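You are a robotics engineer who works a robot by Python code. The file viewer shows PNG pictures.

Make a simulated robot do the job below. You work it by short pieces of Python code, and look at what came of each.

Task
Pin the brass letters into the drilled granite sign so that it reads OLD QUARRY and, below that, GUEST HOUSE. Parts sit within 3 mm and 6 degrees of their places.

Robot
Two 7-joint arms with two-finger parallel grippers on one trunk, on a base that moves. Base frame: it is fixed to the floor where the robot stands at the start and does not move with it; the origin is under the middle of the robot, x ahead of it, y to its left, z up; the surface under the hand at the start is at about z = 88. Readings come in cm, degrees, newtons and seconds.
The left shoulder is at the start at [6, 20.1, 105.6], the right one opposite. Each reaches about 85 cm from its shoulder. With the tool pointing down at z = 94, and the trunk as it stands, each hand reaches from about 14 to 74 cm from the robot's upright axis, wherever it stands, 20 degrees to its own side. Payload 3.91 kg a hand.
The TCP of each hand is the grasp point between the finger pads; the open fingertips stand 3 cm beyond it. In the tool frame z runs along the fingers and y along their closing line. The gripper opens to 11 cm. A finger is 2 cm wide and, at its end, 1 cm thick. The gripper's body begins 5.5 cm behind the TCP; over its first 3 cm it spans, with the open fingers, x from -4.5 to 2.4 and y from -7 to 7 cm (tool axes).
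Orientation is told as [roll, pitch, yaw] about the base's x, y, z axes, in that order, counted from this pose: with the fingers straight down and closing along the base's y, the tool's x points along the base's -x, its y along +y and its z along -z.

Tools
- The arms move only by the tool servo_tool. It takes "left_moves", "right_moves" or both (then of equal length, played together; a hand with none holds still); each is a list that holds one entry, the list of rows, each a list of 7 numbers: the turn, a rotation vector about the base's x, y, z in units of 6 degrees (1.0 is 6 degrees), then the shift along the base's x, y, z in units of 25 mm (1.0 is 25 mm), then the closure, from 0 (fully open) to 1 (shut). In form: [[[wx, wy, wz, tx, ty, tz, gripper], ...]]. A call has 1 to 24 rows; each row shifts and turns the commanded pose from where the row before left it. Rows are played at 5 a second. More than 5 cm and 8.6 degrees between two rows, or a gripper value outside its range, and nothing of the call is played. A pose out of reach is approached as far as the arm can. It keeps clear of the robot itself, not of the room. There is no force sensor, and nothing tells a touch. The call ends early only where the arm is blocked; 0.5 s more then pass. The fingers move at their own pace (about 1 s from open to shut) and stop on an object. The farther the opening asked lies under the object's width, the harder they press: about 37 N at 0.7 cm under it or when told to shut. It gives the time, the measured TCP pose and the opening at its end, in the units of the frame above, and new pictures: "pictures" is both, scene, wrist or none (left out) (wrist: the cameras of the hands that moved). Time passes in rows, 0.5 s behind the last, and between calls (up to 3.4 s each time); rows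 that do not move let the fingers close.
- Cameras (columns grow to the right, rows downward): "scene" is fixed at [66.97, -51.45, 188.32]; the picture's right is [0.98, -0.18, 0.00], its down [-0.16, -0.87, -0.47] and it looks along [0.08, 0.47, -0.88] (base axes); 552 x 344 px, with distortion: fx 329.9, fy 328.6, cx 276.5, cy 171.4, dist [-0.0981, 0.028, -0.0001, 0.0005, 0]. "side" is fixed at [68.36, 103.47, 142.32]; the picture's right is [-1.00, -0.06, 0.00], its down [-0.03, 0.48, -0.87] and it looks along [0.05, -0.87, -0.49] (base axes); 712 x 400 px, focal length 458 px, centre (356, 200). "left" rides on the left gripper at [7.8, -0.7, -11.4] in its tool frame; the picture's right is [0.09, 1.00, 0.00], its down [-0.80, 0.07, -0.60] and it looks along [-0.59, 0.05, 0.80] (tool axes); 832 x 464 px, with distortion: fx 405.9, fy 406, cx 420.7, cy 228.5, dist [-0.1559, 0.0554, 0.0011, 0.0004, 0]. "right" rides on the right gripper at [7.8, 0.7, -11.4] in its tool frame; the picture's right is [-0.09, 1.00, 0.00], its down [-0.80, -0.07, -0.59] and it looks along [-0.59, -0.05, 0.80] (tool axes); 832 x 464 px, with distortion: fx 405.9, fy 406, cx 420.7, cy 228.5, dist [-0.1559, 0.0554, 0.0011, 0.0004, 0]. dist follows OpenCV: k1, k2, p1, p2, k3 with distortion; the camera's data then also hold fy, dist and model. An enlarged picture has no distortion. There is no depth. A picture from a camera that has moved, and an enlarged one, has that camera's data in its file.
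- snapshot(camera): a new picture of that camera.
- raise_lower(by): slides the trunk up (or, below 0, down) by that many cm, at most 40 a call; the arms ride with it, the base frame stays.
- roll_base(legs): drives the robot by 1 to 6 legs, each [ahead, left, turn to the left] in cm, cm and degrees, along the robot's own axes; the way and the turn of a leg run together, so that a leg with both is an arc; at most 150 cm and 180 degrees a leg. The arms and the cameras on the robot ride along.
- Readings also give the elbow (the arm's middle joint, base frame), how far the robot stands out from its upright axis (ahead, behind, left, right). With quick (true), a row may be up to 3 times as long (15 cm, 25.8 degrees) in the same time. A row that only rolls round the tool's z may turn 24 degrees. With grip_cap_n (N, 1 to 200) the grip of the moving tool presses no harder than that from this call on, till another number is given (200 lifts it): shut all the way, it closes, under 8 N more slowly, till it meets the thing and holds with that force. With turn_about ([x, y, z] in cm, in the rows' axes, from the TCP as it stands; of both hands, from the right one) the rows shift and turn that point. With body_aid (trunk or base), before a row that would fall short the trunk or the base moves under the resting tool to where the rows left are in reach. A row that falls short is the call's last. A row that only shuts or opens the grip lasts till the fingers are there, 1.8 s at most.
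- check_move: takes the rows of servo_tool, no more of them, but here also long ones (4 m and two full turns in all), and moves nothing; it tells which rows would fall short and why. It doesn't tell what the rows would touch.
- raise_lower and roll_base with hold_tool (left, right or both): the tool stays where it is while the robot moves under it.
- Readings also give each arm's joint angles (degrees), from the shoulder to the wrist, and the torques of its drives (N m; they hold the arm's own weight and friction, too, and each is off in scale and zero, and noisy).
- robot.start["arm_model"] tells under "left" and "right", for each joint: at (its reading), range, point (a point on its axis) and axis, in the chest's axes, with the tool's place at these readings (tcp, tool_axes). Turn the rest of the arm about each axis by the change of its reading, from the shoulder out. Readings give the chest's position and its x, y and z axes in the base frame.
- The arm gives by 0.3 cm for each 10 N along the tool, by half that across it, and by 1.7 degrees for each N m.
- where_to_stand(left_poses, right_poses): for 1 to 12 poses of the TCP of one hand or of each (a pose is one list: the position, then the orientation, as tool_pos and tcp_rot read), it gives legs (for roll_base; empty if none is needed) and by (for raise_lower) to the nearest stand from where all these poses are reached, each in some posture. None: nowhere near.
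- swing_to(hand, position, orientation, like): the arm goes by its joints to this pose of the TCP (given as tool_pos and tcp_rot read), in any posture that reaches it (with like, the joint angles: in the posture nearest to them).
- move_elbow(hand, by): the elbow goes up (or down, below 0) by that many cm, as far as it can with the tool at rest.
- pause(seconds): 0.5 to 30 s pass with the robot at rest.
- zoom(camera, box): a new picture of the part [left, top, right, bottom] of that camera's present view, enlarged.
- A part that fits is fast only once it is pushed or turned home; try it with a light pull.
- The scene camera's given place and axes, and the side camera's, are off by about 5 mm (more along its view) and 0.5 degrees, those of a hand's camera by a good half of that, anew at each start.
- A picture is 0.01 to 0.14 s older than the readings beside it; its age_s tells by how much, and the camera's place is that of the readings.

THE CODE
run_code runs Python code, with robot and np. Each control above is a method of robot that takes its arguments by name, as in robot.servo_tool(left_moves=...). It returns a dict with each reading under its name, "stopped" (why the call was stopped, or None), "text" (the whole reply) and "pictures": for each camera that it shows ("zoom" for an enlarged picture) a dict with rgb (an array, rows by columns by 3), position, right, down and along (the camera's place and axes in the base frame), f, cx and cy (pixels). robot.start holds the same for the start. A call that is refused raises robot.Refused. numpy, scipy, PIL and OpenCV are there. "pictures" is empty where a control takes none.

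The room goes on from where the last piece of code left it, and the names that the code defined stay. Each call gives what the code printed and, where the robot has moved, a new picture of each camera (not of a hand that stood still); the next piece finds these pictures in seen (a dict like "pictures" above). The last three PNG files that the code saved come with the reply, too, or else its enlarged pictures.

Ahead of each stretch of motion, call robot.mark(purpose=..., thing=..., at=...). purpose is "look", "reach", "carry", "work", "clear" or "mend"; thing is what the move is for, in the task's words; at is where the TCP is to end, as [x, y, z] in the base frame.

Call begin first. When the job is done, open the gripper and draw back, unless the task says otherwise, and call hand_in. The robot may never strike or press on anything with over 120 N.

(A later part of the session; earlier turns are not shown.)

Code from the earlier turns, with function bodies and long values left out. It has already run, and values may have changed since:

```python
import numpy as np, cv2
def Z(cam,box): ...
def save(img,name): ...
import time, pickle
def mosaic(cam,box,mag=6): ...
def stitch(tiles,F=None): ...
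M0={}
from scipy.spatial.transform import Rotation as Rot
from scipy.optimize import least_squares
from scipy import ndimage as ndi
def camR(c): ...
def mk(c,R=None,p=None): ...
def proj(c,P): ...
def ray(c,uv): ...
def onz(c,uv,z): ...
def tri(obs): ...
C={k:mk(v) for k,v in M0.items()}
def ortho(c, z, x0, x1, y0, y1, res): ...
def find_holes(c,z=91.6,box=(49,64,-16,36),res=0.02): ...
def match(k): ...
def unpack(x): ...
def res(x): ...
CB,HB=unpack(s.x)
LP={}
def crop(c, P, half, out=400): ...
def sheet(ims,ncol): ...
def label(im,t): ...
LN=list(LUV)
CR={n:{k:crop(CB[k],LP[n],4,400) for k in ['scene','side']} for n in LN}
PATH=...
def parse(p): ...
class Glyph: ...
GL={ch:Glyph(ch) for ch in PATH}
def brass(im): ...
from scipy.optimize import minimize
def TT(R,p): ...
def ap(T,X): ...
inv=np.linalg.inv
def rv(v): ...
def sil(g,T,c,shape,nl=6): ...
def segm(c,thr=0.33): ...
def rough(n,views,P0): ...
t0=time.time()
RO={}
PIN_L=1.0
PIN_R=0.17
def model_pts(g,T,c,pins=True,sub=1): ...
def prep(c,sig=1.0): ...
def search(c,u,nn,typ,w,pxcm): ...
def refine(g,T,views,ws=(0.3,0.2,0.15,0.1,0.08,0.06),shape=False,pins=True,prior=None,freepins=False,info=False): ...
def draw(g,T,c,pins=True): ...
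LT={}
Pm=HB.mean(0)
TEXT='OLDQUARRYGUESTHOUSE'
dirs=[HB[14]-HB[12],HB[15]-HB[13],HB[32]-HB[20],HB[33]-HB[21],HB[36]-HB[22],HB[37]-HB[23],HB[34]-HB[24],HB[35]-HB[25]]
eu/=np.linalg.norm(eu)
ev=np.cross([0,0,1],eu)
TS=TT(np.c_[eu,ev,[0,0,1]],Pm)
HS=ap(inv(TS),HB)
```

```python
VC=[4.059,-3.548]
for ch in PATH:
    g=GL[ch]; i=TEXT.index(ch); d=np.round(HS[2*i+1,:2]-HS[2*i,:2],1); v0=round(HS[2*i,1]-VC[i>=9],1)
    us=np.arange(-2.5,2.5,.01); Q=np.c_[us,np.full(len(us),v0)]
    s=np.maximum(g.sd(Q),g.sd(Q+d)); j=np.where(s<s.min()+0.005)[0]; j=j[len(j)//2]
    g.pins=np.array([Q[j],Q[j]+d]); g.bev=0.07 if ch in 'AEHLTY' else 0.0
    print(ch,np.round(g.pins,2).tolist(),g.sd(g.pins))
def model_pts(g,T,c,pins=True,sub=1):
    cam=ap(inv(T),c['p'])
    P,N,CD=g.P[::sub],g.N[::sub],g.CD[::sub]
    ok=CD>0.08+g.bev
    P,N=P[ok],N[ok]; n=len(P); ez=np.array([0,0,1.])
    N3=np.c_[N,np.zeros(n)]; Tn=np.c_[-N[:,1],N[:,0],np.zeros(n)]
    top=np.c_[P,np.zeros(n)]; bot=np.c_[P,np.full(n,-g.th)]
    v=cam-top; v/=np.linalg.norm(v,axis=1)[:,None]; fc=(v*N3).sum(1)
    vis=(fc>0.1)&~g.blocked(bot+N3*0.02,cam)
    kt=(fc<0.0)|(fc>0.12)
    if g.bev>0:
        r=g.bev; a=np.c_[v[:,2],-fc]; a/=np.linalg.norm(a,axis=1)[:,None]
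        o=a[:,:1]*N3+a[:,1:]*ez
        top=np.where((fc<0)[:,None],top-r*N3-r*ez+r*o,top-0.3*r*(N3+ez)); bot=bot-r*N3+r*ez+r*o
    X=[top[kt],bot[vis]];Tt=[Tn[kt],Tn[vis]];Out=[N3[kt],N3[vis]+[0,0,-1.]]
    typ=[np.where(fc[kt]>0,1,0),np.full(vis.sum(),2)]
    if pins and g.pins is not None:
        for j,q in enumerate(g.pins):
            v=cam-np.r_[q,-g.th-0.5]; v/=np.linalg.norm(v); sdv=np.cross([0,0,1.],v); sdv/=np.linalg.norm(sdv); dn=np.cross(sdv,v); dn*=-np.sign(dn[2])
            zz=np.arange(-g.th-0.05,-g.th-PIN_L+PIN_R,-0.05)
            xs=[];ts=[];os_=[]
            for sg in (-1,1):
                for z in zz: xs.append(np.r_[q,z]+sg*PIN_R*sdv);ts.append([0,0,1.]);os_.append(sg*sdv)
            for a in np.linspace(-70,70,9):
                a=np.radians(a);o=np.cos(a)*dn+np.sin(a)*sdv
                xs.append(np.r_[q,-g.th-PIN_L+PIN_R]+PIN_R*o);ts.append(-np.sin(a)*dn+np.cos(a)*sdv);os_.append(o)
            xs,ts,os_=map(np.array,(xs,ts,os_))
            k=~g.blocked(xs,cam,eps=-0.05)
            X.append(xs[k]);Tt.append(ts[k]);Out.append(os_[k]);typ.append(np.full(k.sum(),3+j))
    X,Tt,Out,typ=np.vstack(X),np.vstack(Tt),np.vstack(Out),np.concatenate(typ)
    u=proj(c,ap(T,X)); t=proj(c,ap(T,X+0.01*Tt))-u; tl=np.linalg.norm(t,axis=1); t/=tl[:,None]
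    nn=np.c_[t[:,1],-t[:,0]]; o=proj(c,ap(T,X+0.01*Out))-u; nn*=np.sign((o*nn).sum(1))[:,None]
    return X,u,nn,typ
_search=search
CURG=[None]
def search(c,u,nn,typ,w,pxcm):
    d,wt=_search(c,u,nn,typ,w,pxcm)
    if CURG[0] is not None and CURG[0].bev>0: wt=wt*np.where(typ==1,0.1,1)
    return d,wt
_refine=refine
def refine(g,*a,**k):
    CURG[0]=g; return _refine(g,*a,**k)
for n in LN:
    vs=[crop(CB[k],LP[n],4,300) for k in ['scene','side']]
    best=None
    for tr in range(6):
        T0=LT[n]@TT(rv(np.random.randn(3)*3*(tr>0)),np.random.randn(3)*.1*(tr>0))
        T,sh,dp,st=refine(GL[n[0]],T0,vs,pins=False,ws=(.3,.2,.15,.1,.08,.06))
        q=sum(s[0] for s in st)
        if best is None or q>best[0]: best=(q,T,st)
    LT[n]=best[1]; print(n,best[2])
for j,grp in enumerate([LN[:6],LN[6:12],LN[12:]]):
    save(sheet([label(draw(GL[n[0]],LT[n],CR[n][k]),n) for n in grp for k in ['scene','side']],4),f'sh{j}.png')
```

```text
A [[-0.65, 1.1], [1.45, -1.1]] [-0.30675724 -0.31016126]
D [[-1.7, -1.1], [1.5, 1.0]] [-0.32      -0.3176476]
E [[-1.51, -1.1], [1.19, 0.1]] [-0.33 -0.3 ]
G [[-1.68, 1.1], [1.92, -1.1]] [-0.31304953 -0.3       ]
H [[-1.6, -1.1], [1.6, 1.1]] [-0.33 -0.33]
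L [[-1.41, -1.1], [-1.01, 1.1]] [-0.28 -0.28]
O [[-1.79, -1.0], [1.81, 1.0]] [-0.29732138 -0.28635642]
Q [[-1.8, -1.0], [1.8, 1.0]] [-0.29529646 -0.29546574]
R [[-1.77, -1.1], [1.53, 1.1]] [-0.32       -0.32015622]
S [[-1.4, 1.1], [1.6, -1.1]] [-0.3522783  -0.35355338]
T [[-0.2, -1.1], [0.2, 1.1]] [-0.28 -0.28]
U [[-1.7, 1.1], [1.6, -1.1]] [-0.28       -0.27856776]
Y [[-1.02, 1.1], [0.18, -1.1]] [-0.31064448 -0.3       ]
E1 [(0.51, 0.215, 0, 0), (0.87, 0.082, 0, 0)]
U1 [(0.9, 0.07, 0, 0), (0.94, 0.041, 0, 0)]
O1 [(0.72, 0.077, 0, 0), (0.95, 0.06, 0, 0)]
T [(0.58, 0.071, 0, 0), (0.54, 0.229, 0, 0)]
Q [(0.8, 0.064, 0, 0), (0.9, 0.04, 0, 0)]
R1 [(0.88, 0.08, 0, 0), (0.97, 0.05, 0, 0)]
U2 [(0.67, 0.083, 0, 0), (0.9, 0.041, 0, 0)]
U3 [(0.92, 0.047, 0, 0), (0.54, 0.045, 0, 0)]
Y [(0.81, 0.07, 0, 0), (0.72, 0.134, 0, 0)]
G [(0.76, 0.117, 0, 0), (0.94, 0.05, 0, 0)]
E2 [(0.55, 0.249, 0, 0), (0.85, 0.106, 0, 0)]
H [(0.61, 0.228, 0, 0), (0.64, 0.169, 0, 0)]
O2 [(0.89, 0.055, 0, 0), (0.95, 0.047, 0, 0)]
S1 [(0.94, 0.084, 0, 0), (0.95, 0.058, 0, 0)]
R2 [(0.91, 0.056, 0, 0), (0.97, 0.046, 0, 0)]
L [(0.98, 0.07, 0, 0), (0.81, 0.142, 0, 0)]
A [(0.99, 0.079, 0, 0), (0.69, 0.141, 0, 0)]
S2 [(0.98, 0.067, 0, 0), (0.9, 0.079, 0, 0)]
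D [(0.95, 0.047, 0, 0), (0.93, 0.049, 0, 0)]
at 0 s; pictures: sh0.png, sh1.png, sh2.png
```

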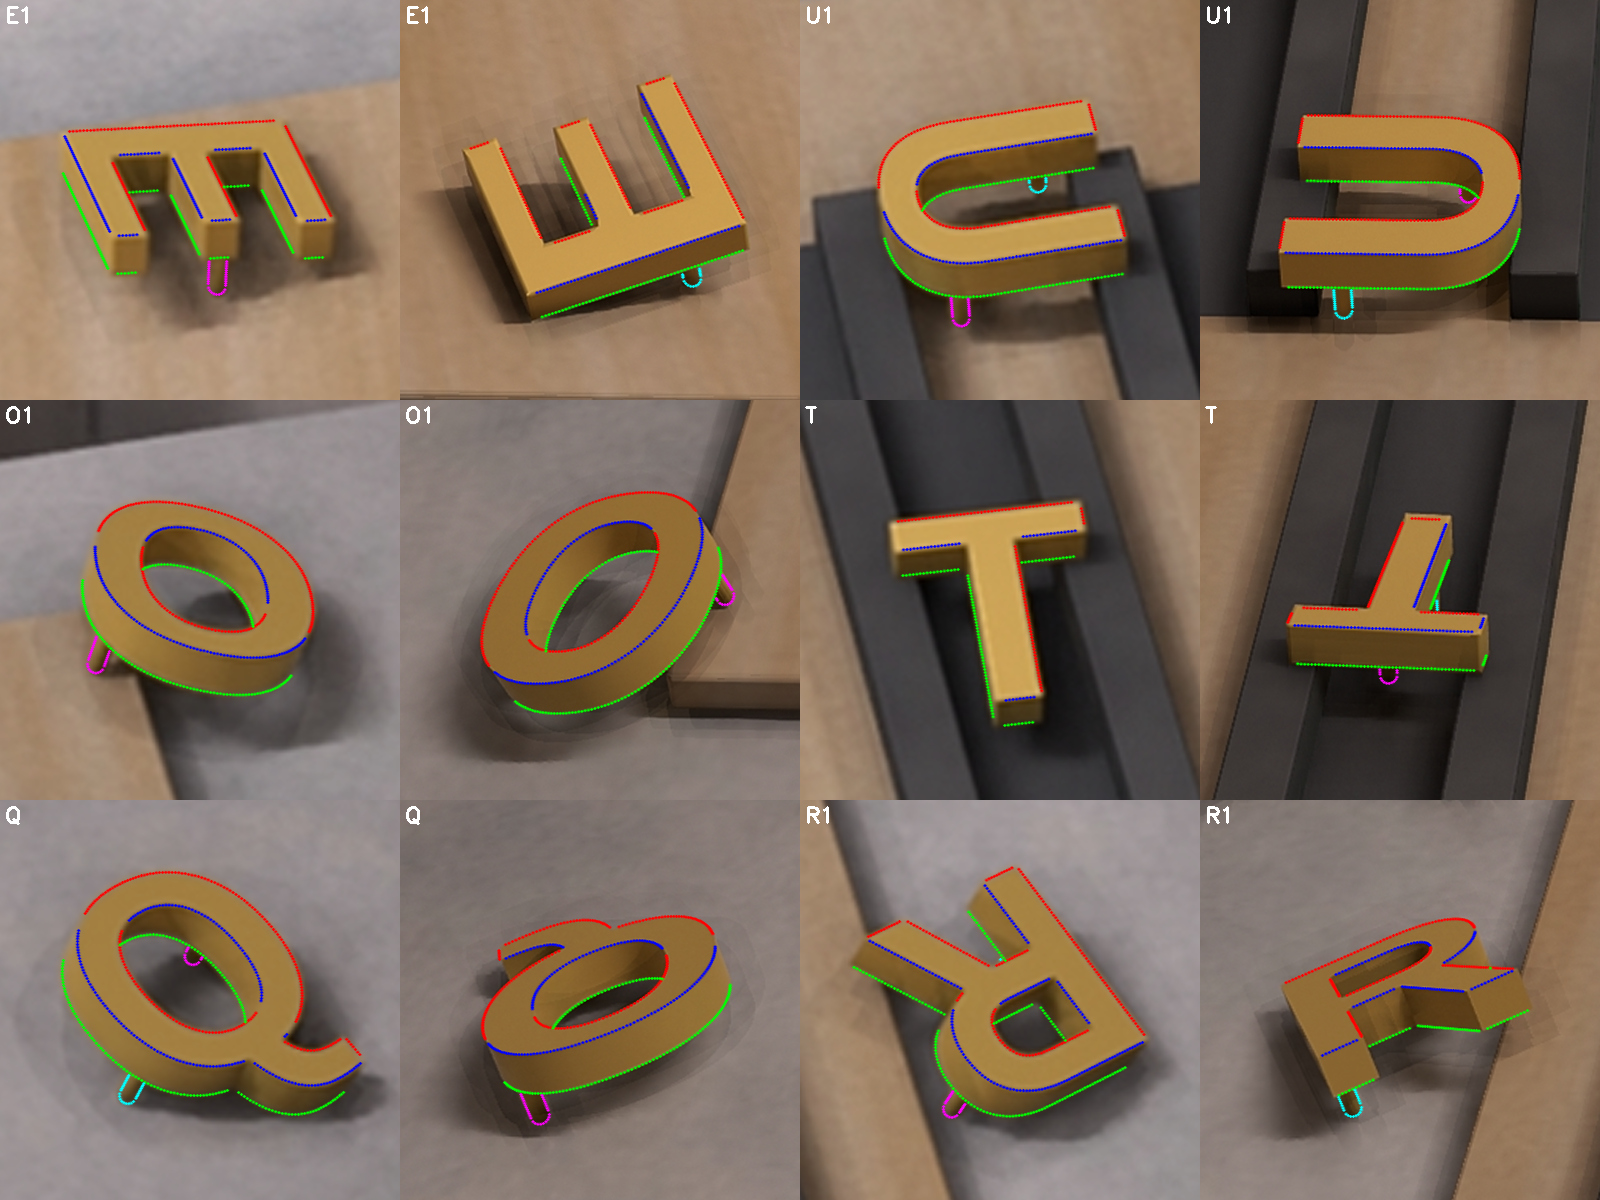

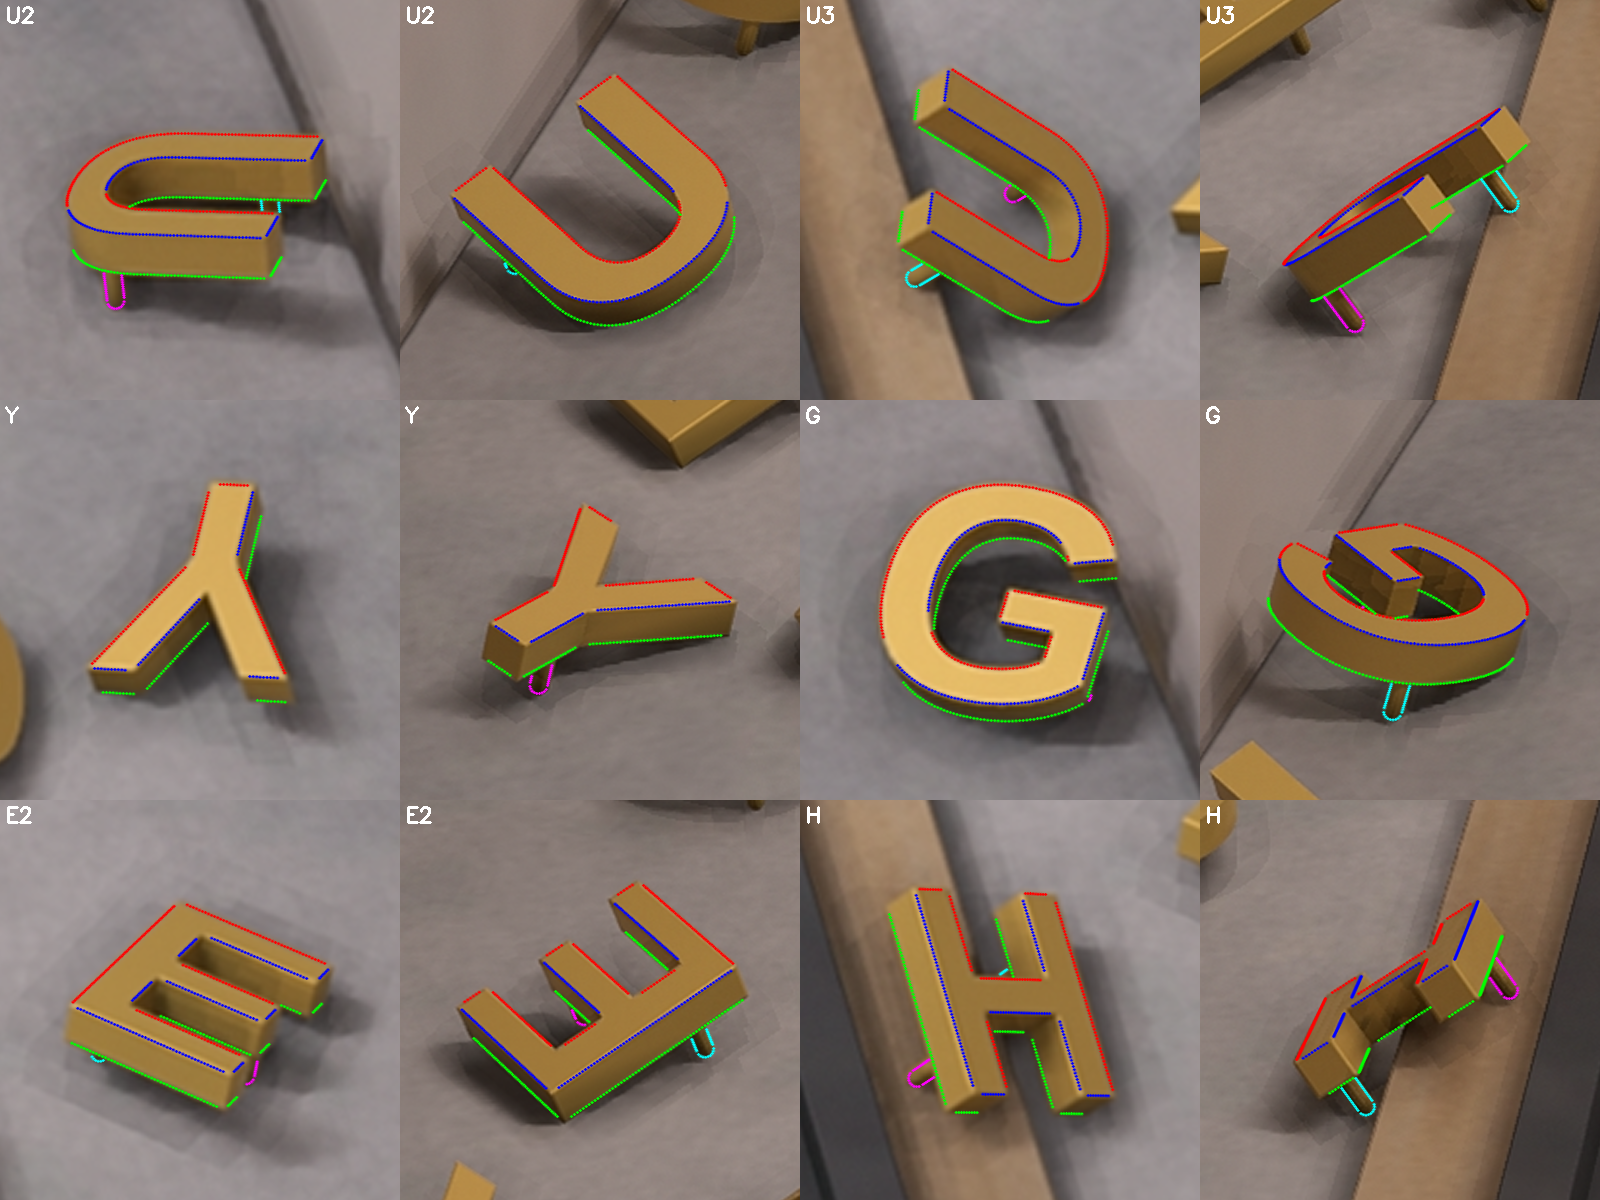

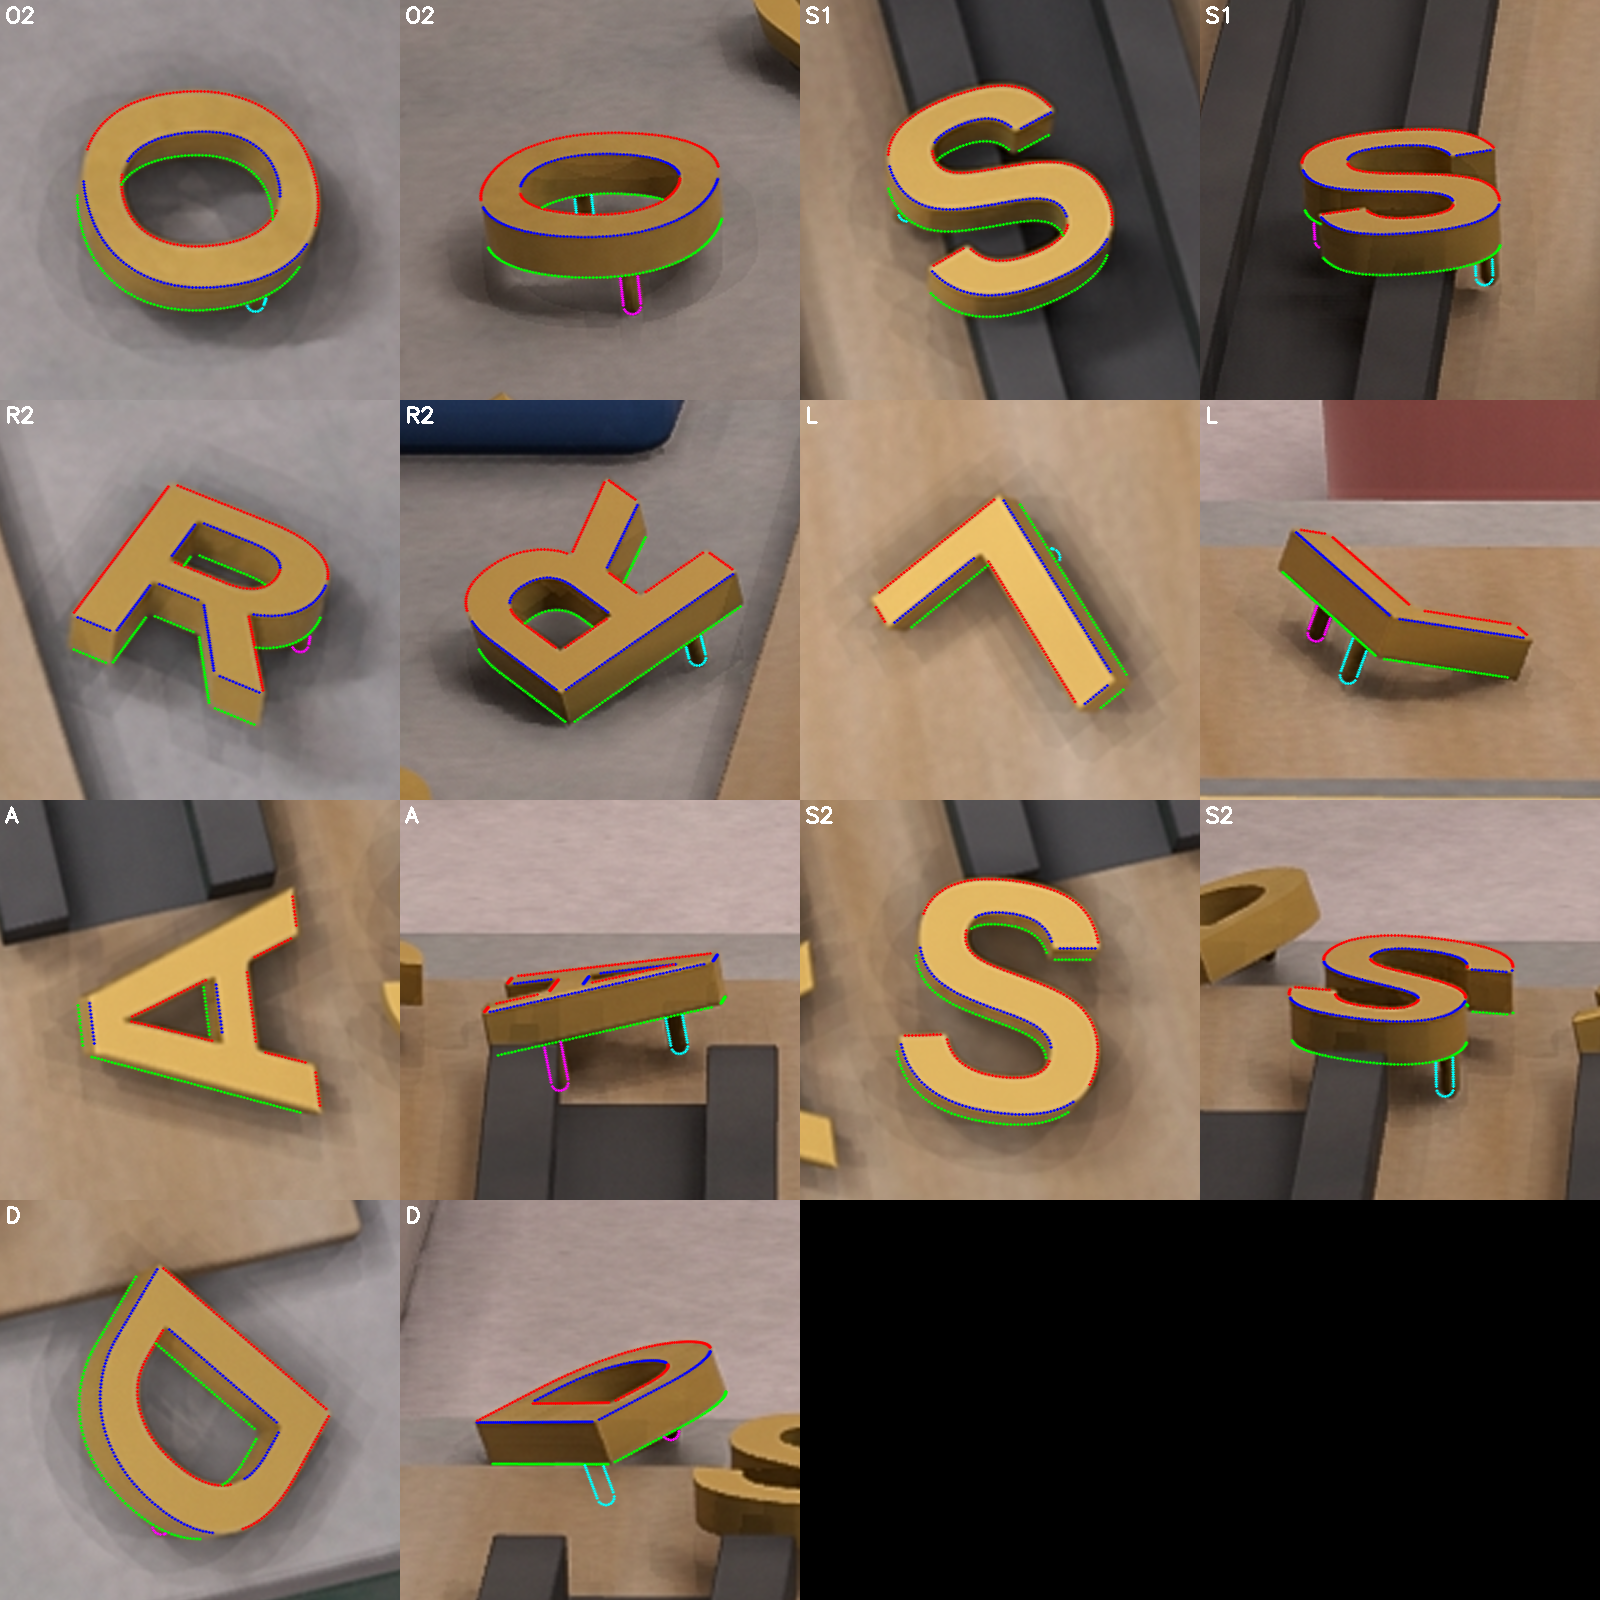

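```python
for n in LN:
    vs=[crop(CB[k],LP[n],4,300) for k in ['scene','side']]
    T,sh,dp,st=refine(GL[n[0]],LT[n],vs,freepins=True,ws=(.15,.1,.08,.06))
    R=T[:3,:3]
    print(n,'dp',np.round(dp,2),[s[2:] for s in st],'pos',np.round(T[:3,3],2),'n',np.round(R[:,2],2),'tilt',round(np.degrees(np.arccos(R[2,2]))),'up az',round(np.degrees(np.arctan2(R[1,1],R[0,1]))),'tips z',np.round(ap(T,np.c_[GL[n[0]].pins,[-1.9,-1.9]])[:,2],2))
ADV=dict(A=1479,D=1479,E=1366,G=1593,H=1479,L=1251,O=1593,Q=1593,R=1479,S=1366,T=1251,U=1479,Y=1366)
prev=None
for i,ch in enumerate(TEXT):
    g=GL[ch]; uc=(HS[2*i:2*i+2,0]-g.pins[:,0]).mean(); al=np.vstack(g.cs)
    org=uc-g.c0[0]*4.5/1409
    if prev: print(ch,round(uc,2),'gap',round(uc+al[:,0].min()-prev[0],3),'adv',round(org-prev[1],3))
    prev=(uc+al[:,0].max(),org+ADV[ch]*4.5/1409)
k=2514/2355
def t2(a,b): return np.round(tri([(CB['scene'],a),(CB['side'],np.array(b)*k)]),2)
print('board corners',t2((124,249),(2277,1455)),t2((262,1668),(1733,151)),t2((1169,1461),(959,150)))
print('rail tops',t2((512,247),(1277,1207)),t2((734,211),(739,1198)),t2((769,1396),(1280,174)),t2((1069,1329),(1002,173)))
print('rail inner',t2((531,244),(1229,1206)),t2((576,237),(1124,1204)),t2((714,214),(785,1199)))
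print('sign',t2((148,426),(2064,924)),t2((465,375),(1426,917)),t2((631,1184),(1373,236)))
print('bench',np.round(onz(CB['scene'],np.array([[101,204],[238,1740],[1040,60],[1465,1070.]]),88.0),1))
print('wall base',np.round(onz(CB['scene'],np.array([[1048,62],[1465,1055.]]),88.0),1))
print('tray',t2((1152,1103),(855,215)),t2((1417,1052),(566,213)))
```

```text
E1 dp [ 0.02 -0.01  0.06  0.  ] [(0, 28), (18, 0)] pos [53.75 52.59 90.76] n [0.25 0.18 0.95] tilt 18 up az 12 tips z [89.08 89.07]
U1 dp [-0.02 -0.    0.02  0.02] [(14, 16), (30, 10)] pos [77.78 48.71 91.24] n [-0.  0.  1.] tilt 0 up az 2 tips z [89.33 89.34]
O1 dp [-0.   -0.   -0.02  0.05] [(0, 23), (0, 21)] pos [89.59 56.46 90.27] n [0.3  0.05 0.95] tilt 17 up az -97 tips z [87.86 89.06]
T dp [-0.06 -0.01  0.02 -0.02] [(0, 0), (5, 14)] pos [82.64 36.2  91.04] n [ 0.01 -0.13  0.99] tilt 8 up az 88 tips z [89.02 89.31]
Q dp [ 0.14  0.08 -0.    0.01] [(16, 13), (0, 29)] pos [102.43  44.74  89.69] n [ 0.21 -0.14  0.97] tilt 15 up az 118 tips z [87.85 87.85]
R1 dp [-0.01 -0.04 -0.06  0.02] [(1, 16), (23, 0)] pos [90.94 34.68 89.68] n [ 0.29 -0.16  0.94] tilt 19 up az -64 tips z [87.87 87.86]
U2 dp [-0.01  0.04 -0.23 -0.11] [(7, 14), (8, 0)] pos [107.69  31.02  89.62] n [-0.15  0.38  0.91] tilt 24 up az -32 tips z [87.87 87.87]
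U3 dp [-0.03  0.03 -0.03  0.  ] [(20, 11), (38, 40)] pos [91.04 23.8  89.97] n [ 0.58 -0.23  0.78] tilt 39 up az 164 tips z [89.08 87.88]
Y dp [ 0.   -0.    0.05 -0.01] [(0, 0), (0, 24)] pos [96.92 25.06 89.57] n [-0.3  -0.01  0.95] tilt 18 up az -115 tips z [87.88 87.86]
G dp [-0.04  0.01 -0.16  0.16] [(0, 2), (34, 0)] pos [108.35  20.98  89.59] n [-0.36 -0.17  0.92] tilt 23 up az 60 tips z [87.87 87.88]
E2 dp [0.01 0.   0.02 0.02] [(3, 9), (27, 9)] pos [96.9  15.2  89.57] n [0.11 0.29 0.95] tilt 18 up az 43 tips z [87.87 87.89]
H dp [ 0.   -0.02  0.01 -0.05] [(5, 25), (32, 32)] pos [89.73 11.41 90.06] n [ 0.55 -0.14  0.82] tilt 34 up az -86 tips z [87.9  89.09]
O2 dp [0.01 0.01 0.02 0.01] [(4, 0), (16, 35)] pos [97.13  2.79 89.74] n [-0. -0.  1.] tilt 0 up az 177 tips z [87.84 87.84]
S1 dp [-0.12  0.01 -0.08  0.25] [(5, 0), (22, 10)] pos [81.96  1.18 91.24] n [-0.  0.  1.] tilt 0 up az 103 tips z [89.34 89.34]
R2 dp [-0.04 -0.   -0.02 -0.01] [(0, 12), (27, 0)] pos [93.82 -7.38 89.69] n [0.05 0.33 0.94] tilt 19 up az 46 tips z [87.88 87.88]
L dp [ 0.01  0.01 -0.03 -0.05] [(2, 0), (36, 28)] pos [ 58.04 -29.52  90.54] n [-0.28 -0.06  0.96] tilt 17 up az -66 tips z [89.05 89.08]
A dp [-0.04 -0.02 -1.03 -0.02] [(0, 0), (33, 13)] pos [ 76.   -30.46  90.81] n [ 0.19 -0.21  0.96] tilt 16 up az 179 tips z [89.08 89.05]
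S2 dp [-0.11  0.02  0.    0.  ] [(0, 0), (33, 0)] pos [ 81.91 -30.17  90.94] n [ 0. -0.  1.] tilt 0 up az 72 tips z [89.04 89.04]
D dp [-0.01  0.   -0.03 -0.03] [(0, 6), (1, 9)] pos [ 86.61 -37.53  89.68] n [ 0.32 -0.08  0.94] tilt 19 up az -48 tips z [87.9  87.87]
L -15.65 gap 0.723 adv 0.011
D -11.28 gap 0.69 adv 0.051
Q -4.19 gap 2.811 adv 2.268
U 0.75 gap 0.707 adv 0.039
A 5.57 gap 0.658 adv 0.096
R 10.56 gap 0.722 adv 0.112
R 15.43 gap 0.71 adv 0.139
Y 20.32 gap 0.749 adv 0.503
G -21.99 gap -46.594 adv -46.968
U -17.1 gap 0.723 adv -0.076
E -12.58 gap 0.715 adv -0.121
S -8.18 gap 0.601 adv 0.157
T -3.5 gap 0.8 adv 0.471
H 3.16 gap 2.81 adv 2.302
O 8.05 gap 0.697 adv -0.012
U 13.0 gap 0.707 adv 0.039
S 17.53 gap 0.61 adv 0.023
E 22.13 gap 0.809 adv 0.116
board corners [44.08 56.01 88.85] [ 47.09 -35.87  88.98] [ 91.   -34.41  88.92]
rail tops [69.92 49.91 90.24] [85.05 50.39 90.31] [ 72.46 -28.16  90.23] [ 87.61 -27.61  90.25]
rail inner [71.23 49.95 90.25] [74.23 50.02 90.25] [83.71 50.37 90.31]
sign [45.64 37.61 91.48] [65.58 38.18 91.44] [ 67.48 -16.76  91.49]
bench [[ 42.5  61.5  88. ]
 [ 45.7 -38.6  88. ]
 [110.1  63.7  88. ]
 [112.6 -17.3  88. ]]
wall base [[110.6  63.4  88. ]
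 [112.9 -16.5  88. ]]
tray [ 94.1  -17.52  91.93] [108.71 -17.2   91.85]
at 0 s; pictures: none, as the robot has not moved
```

```python
V1=stitch(mosaic('scene',[0,0,552,344],mag=2.5),900); V2=stitch(mosaic('side',[0,0,712,400],mag=2.5),1100)
V1=mk(V1,CB['scene']['R'],CB['scene']['p']);V2=mk(V2,CB['side']['R'],CB['side']['p'])
save(V1['rgb'],'v1.png');save(V2['rgb'],'v2.png');print(V1['rgb'].shape,V2['rgb'].shape)
```

```text
(1024, 1630, 3) (962, 1710, 3)
at 0 s; pictures: v1.png, v2.png
```

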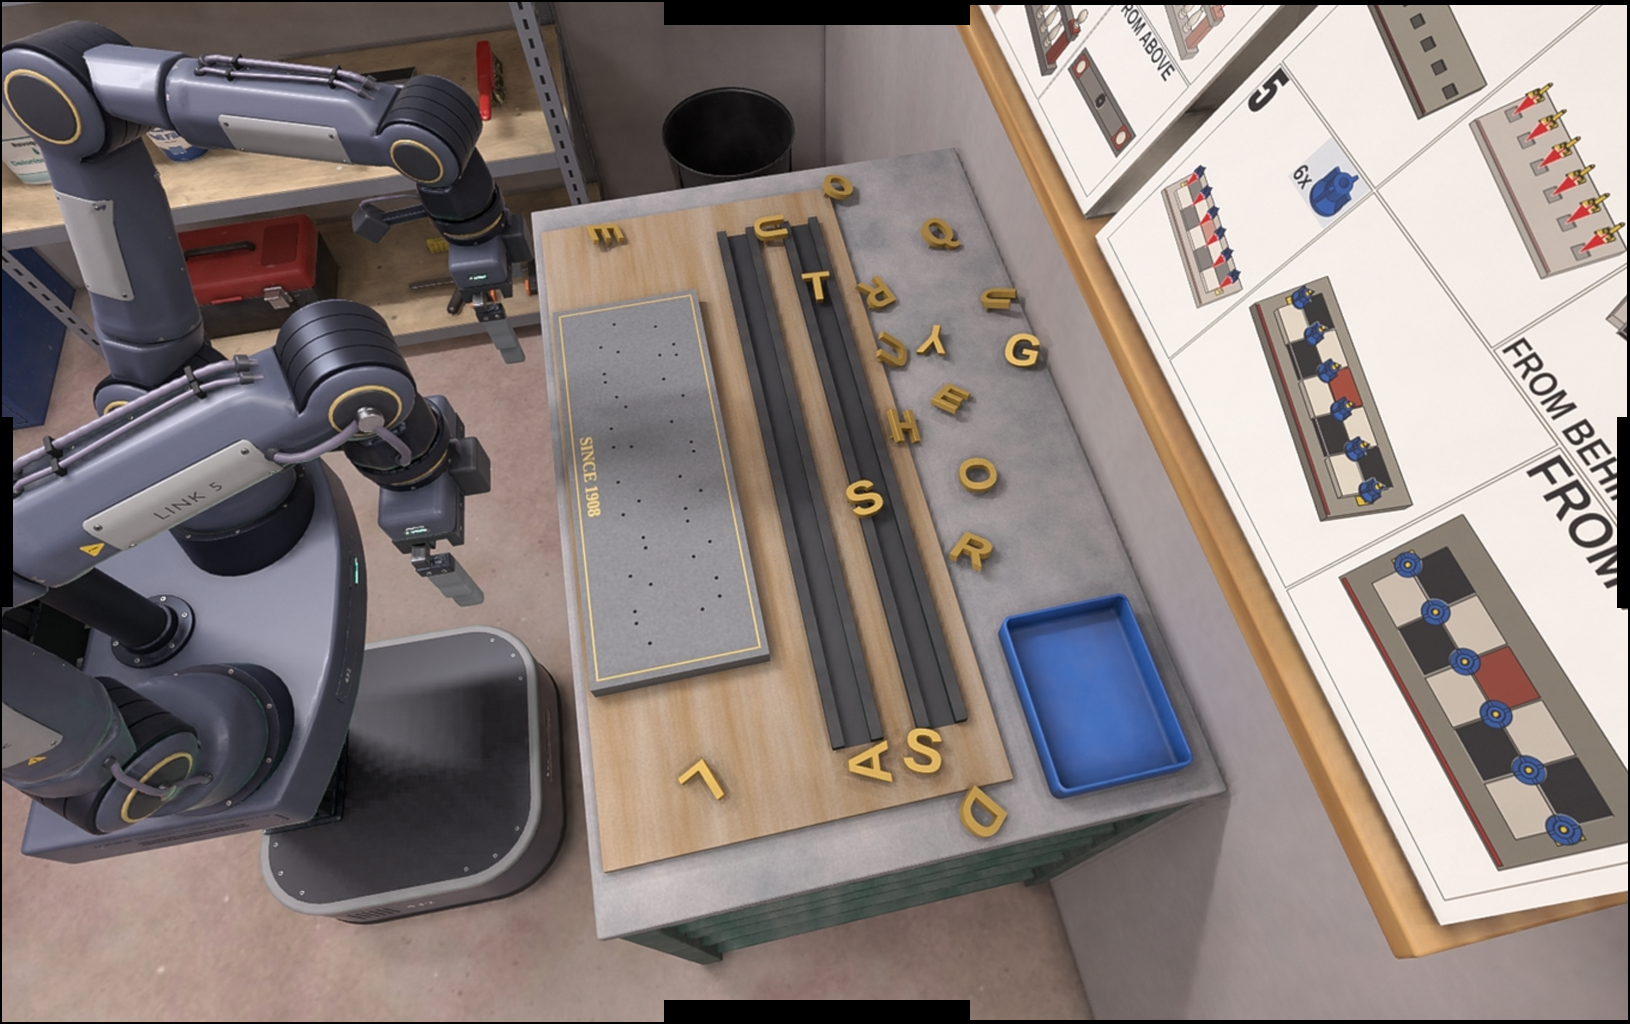

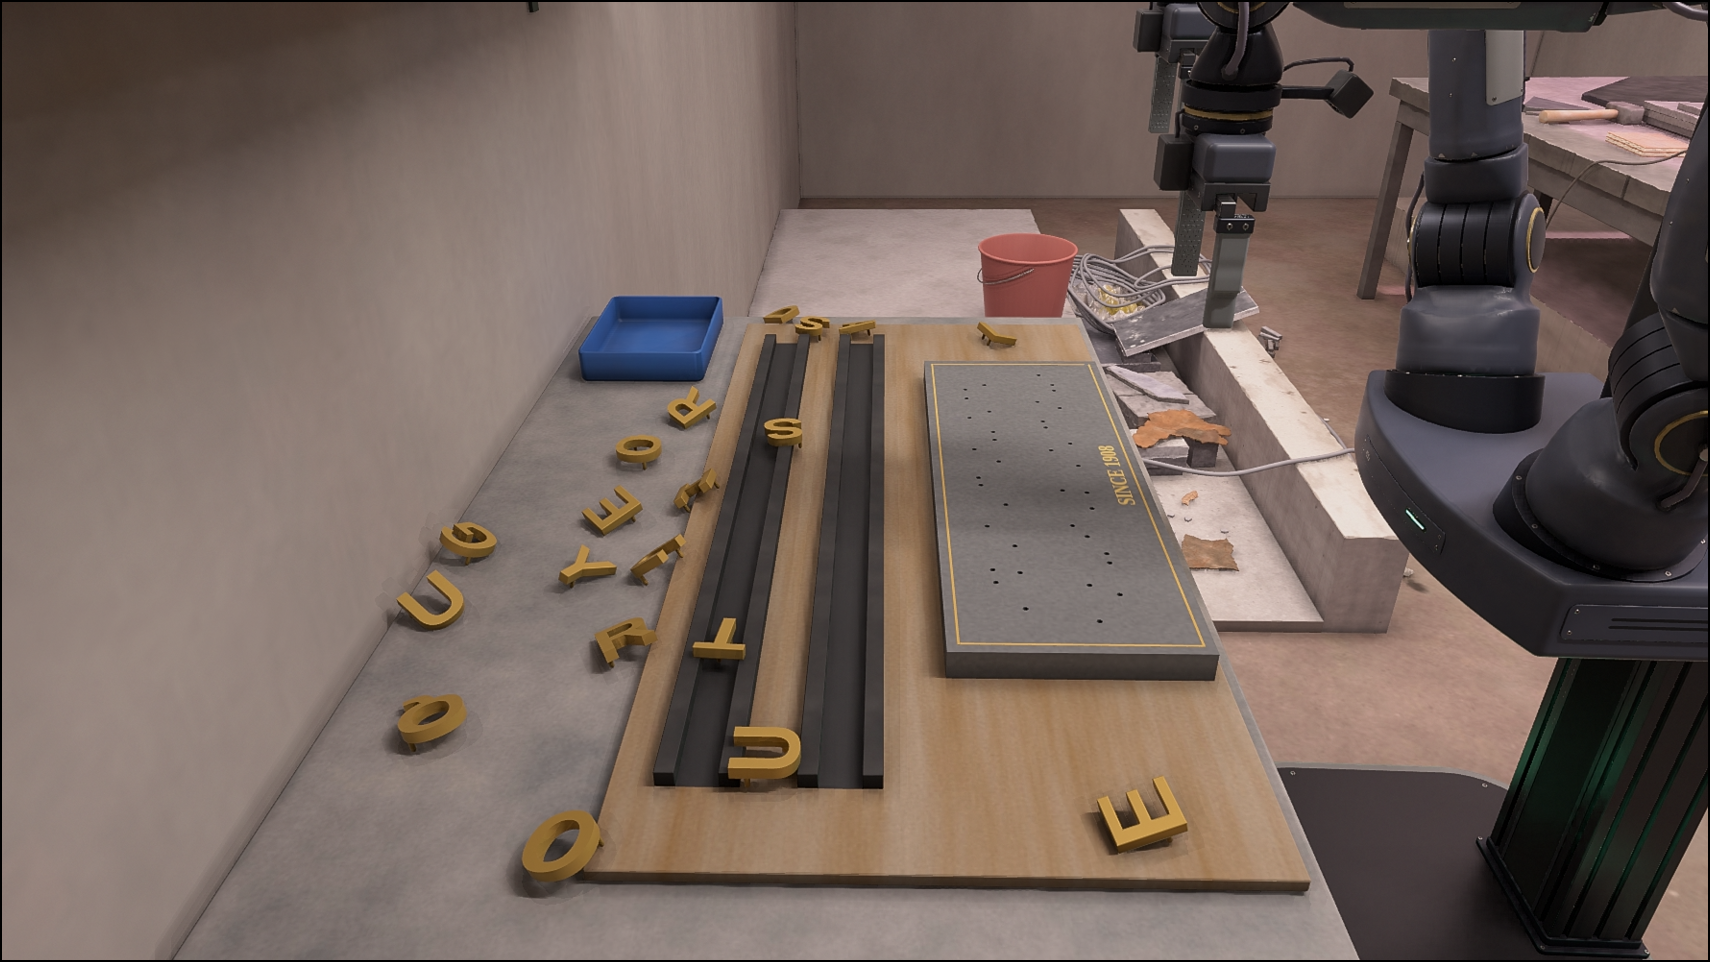

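```python
PINU=dict(O=-1.8,L=-1.4,D=-1.7,Q=-1.8,U=-1.7,A=-0.7,R=-1.8,Y=-1.0,G=-1.7,E=-1.5,S=-1.5,T=-0.2,H=-1.6)
for ch,u in PINU.items(): GL[ch].pins[:,0]+=u-GL[ch].pins[0,0]
prev=None;o=[]
for i,ch in enumerate(TEXT):
    g=GL[ch]; uc=(HS[2*i:2*i+2,0]-g.pins[:,0]).mean(); al=np.vstack(g.cs)
    if prev: o.append((ch,round(float(uc+al[:,0].min()-prev),3)))
    prev=uc+al[:,0].max()
print(o)
def t3(a,b):
    P=tri([(V1,a),(V2,b)]); return np.round(P,1),np.round(proj(V1,P)-a,1)
print(t3((494,855),(1292,772)),t3((304,892),(1484,785)))
print('chest led',t3((356,571),(1414,519)))
for z in (20,25,30): print(z,np.round(onz(V1,np.array([[540,700],[545,790],[400,918],[440,632],[565,740.]]),z),1).tolist())
for z in (110,120,130,140,150): print(z,np.round(onz(V1,np.array([[957,25],[1397,952],[1415,955],[1625,925.]]),z),1).tolist())
print('floor',np.round(onz(V1,np.array([[1093,1020],[1048,880],[826,150],[712,963.]]),0),1).tolist())
a=Z('side',[120,0,300,100]); b=Z('scene',[160,260,420,344]); c=Z('right',[130,0,530,130])
```

```text
[('L', 0.703), ('D', 0.7), ('Q', 2.811), ('U', 0.707), ('A', 0.708), ('R', 0.702), ('R', 0.71), ('Y', 0.699), ('G', -46.554), ('U', 0.703), ('E', 0.705), ('S', 0.711), ('T', 0.7), ('H', 2.81), ('O', 0.707), ('U', 0.697), ('S', 0.71), ('E', 0.699)]
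(array([ 14.3, -19.6,  26.1]), array([-13.,   0.])) (array([-15.4, -19.9,  25. ]), array([-1., -0.]))
chest led (array([18.1,  5.8, 84.8]), array([0.2, 0. ]))
20 [[23.5, 7.8, 20.0], [23.8, -9.2, 20.0], [-1.3, -26.2, 20.0], [4.5, 25.3, 20.0], [27.8, -0.7, 20.0]]
25 [[24.8, 6.0, 25.0], [25.1, -10.5, 25.0], [0.7, -26.9, 25.0], [6.3, 23.0, 25.0], [29.0, -2.3, 25.0]]
30 [[26.1, 4.3, 30.0], [26.4, -11.7, 30.0], [2.8, -27.7, 30.0], [8.2, 20.7, 30.0], [30.1, -3.8, 30.0]]
110 [[107.2, 62.4, 110.0], [111.3, -56.1, 110.0], [112.6, -56.6, 110.0], [129.8, -57.6, 110.0]]
120 [[102.0, 47.8, 120.0], [105.6, -55.5, 120.0], [106.7, -55.9, 120.0], [121.7, -56.8, 120.0]]
130 [[96.8, 33.1, 130.0], [99.9, -54.9, 130.0], [100.8, -55.2, 130.0], [113.6, -56.0, 130.0]]
140 [[91.6, 18.4, 140.0], [94.2, -54.3, 140.0], [94.9, -54.6, 140.0], [105.5, -55.2, 140.0]]
150 [[86.4, 3.8, 150.0], [88.4, -53.7, 150.0], [89.0, -53.9, 150.0], [97.4, -54.4, 150.0]]
floor [[114.9, -63.2, 0.0], [114.0, -39.0, 0.0], [109.8, 171.6, 0.0], [48.1, -41.5, 0.0]]
at 0 s; pictures: 126_zoom.png, 127_zoom.png, 128_zoom.png
```

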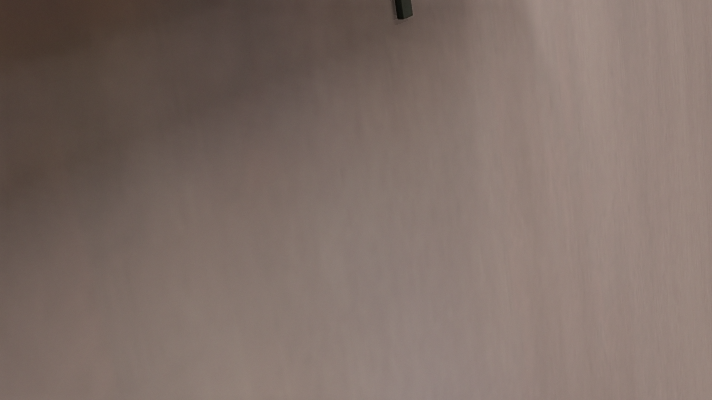

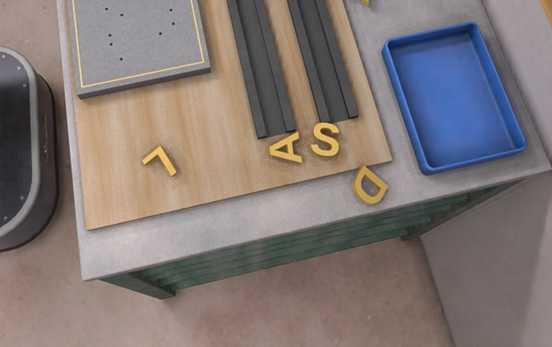

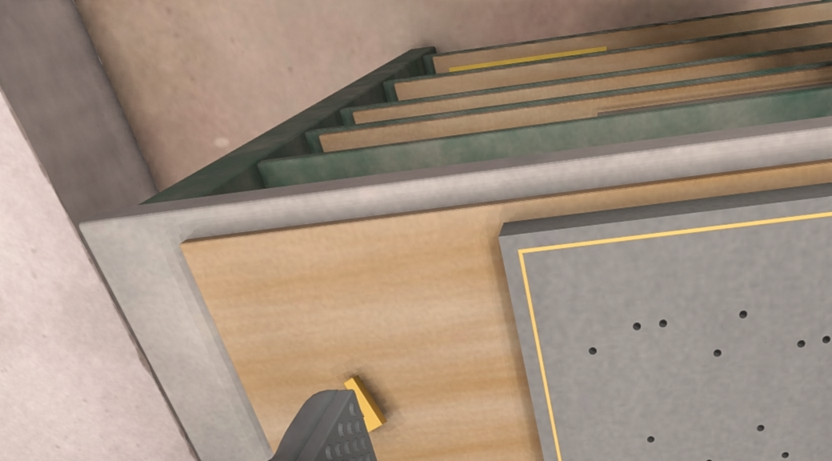

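```python
R0=np.diag([-1.,1,-1])
def pose_of(r,h):
    return TT(Rot.from_euler('xyz',r[h+'_tcp_rot'],degrees=True).as_matrix()@R0,np.array(r[h+'_tool_pos'],float))
def camT(c): return TT(c['R'],c['p'])
for h in ('left','right'):
    Tt=pose_of(robot.start,h); print(h,np.round(inv(Tt)@camT(C[h]),4))
Tt=pose_of(robot.start,'left'); Tc=inv(Tt)@camT(C['left'])
ct=mk(M0['left'],Tc[:3,:3],Tc[:3,3])
def onplane(c,uv,ax,val):
    d=ray(c,uv); return c['p']+d*((val-c['p'][ax])/d[...,ax])[...,None]
s=.35159
print(np.round(onplane(ct,np.array([[676,297],[689,388],[600,563],[463,558]])/s,1,-5.49),2))
print(np.round(onplane(ct,np.array([[1283,345],[1256,432],[1340,612],[1455,620]])/s,1,5.49),2))
print('outer',np.round(onplane(ct,np.array([[1283,345],[1303,345],[1325,350],[1345,370],[1380,422],[1420,433],[1480,520],[1570,622]])/s,0,1.0),2))
im=M0['left']['rgb']
save(np.hstack([im[750:1700,1200:2100],im[850:1800,3480:4380]]),'f.png')
# chest corner by symmetry
def mir(c):
    S=np.diag([1,-1,1.]); d=dict(c); d['R']=S@c['R']; d['p']=S@c['p']; return d
for a,b in [((300,800),(1562,575)),((300,822),(1537,655))]:
    P=tri([(mir(V1),a),(V2,b)]); print(P,proj(mir(V1),P)-a)
print('shelf unit',np.round(onz(V1,np.array([[600,310],[200,390]]),0),1))
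a=Z('side',[465,0,585,140]); b=Z('scene',[0,170,150,300])
save(a['rgb'],'a.png');save(b['rgb'],'b.png')
```

```text
left [[ 8.77000e-02 -8.01200e-01 -5.92000e-01  7.67970e+00]
 [ 9.96100e-01  7.07000e-02  5.19000e-02 -8.30000e-01]
 [ 3.00000e-04 -5.94200e-01  8.04300e-01 -1.13066e+01]
 [ 0.00000e+00  0.00000e+00  0.00000e+00  1.00000e+00]]
right [[-8.5600e-02 -8.0080e-01 -5.9270e-01  8.0110e+00]
 [ 9.9630e-01 -6.9300e-02 -5.0200e-02  7.7610e-01]
 [-9.0000e-04 -5.9490e-01  8.0380e-01 -1.1266e+01]
 [ 0.0000e+00  0.0000e+00  0.0000e+00  1.0000e+00]]
[[ 1.37 -5.49  1.99]
 [-0.4  -5.49  2.01]
 [-0.62 -5.49 -2.48]
 [ 1.71 -5.49 -5.02]]
[[ 0.79  5.49  3.26]
 [-1.14  5.49  3.18]
 [-1.17  5.49 -1.92]
 [ 0.83  5.49 -4.05]]
outer [[ 1.    5.3   2.82]
 [ 1.    5.7   2.89]
 [ 1.    6.08  2.75]
 [ 1.    6.19  2.01]
 [ 1.    6.16  0.27]
 [ 1.    6.72  0.02]
 [ 1.    6.62 -2.21]
 [ 1.    6.8  -4.14]]
[15.14665625 23.48209058 89.92142418] [-11.89111054   5.03772619]
[12.68557276 23.09800427 81.40575104] [ 5.03350802 -1.95074104]
shelf unit [[ 38.  120.8   0. ]
 [-64.8 112.9   0. ]]
at 0 s; pictures: f.png, a.png, b.png
```

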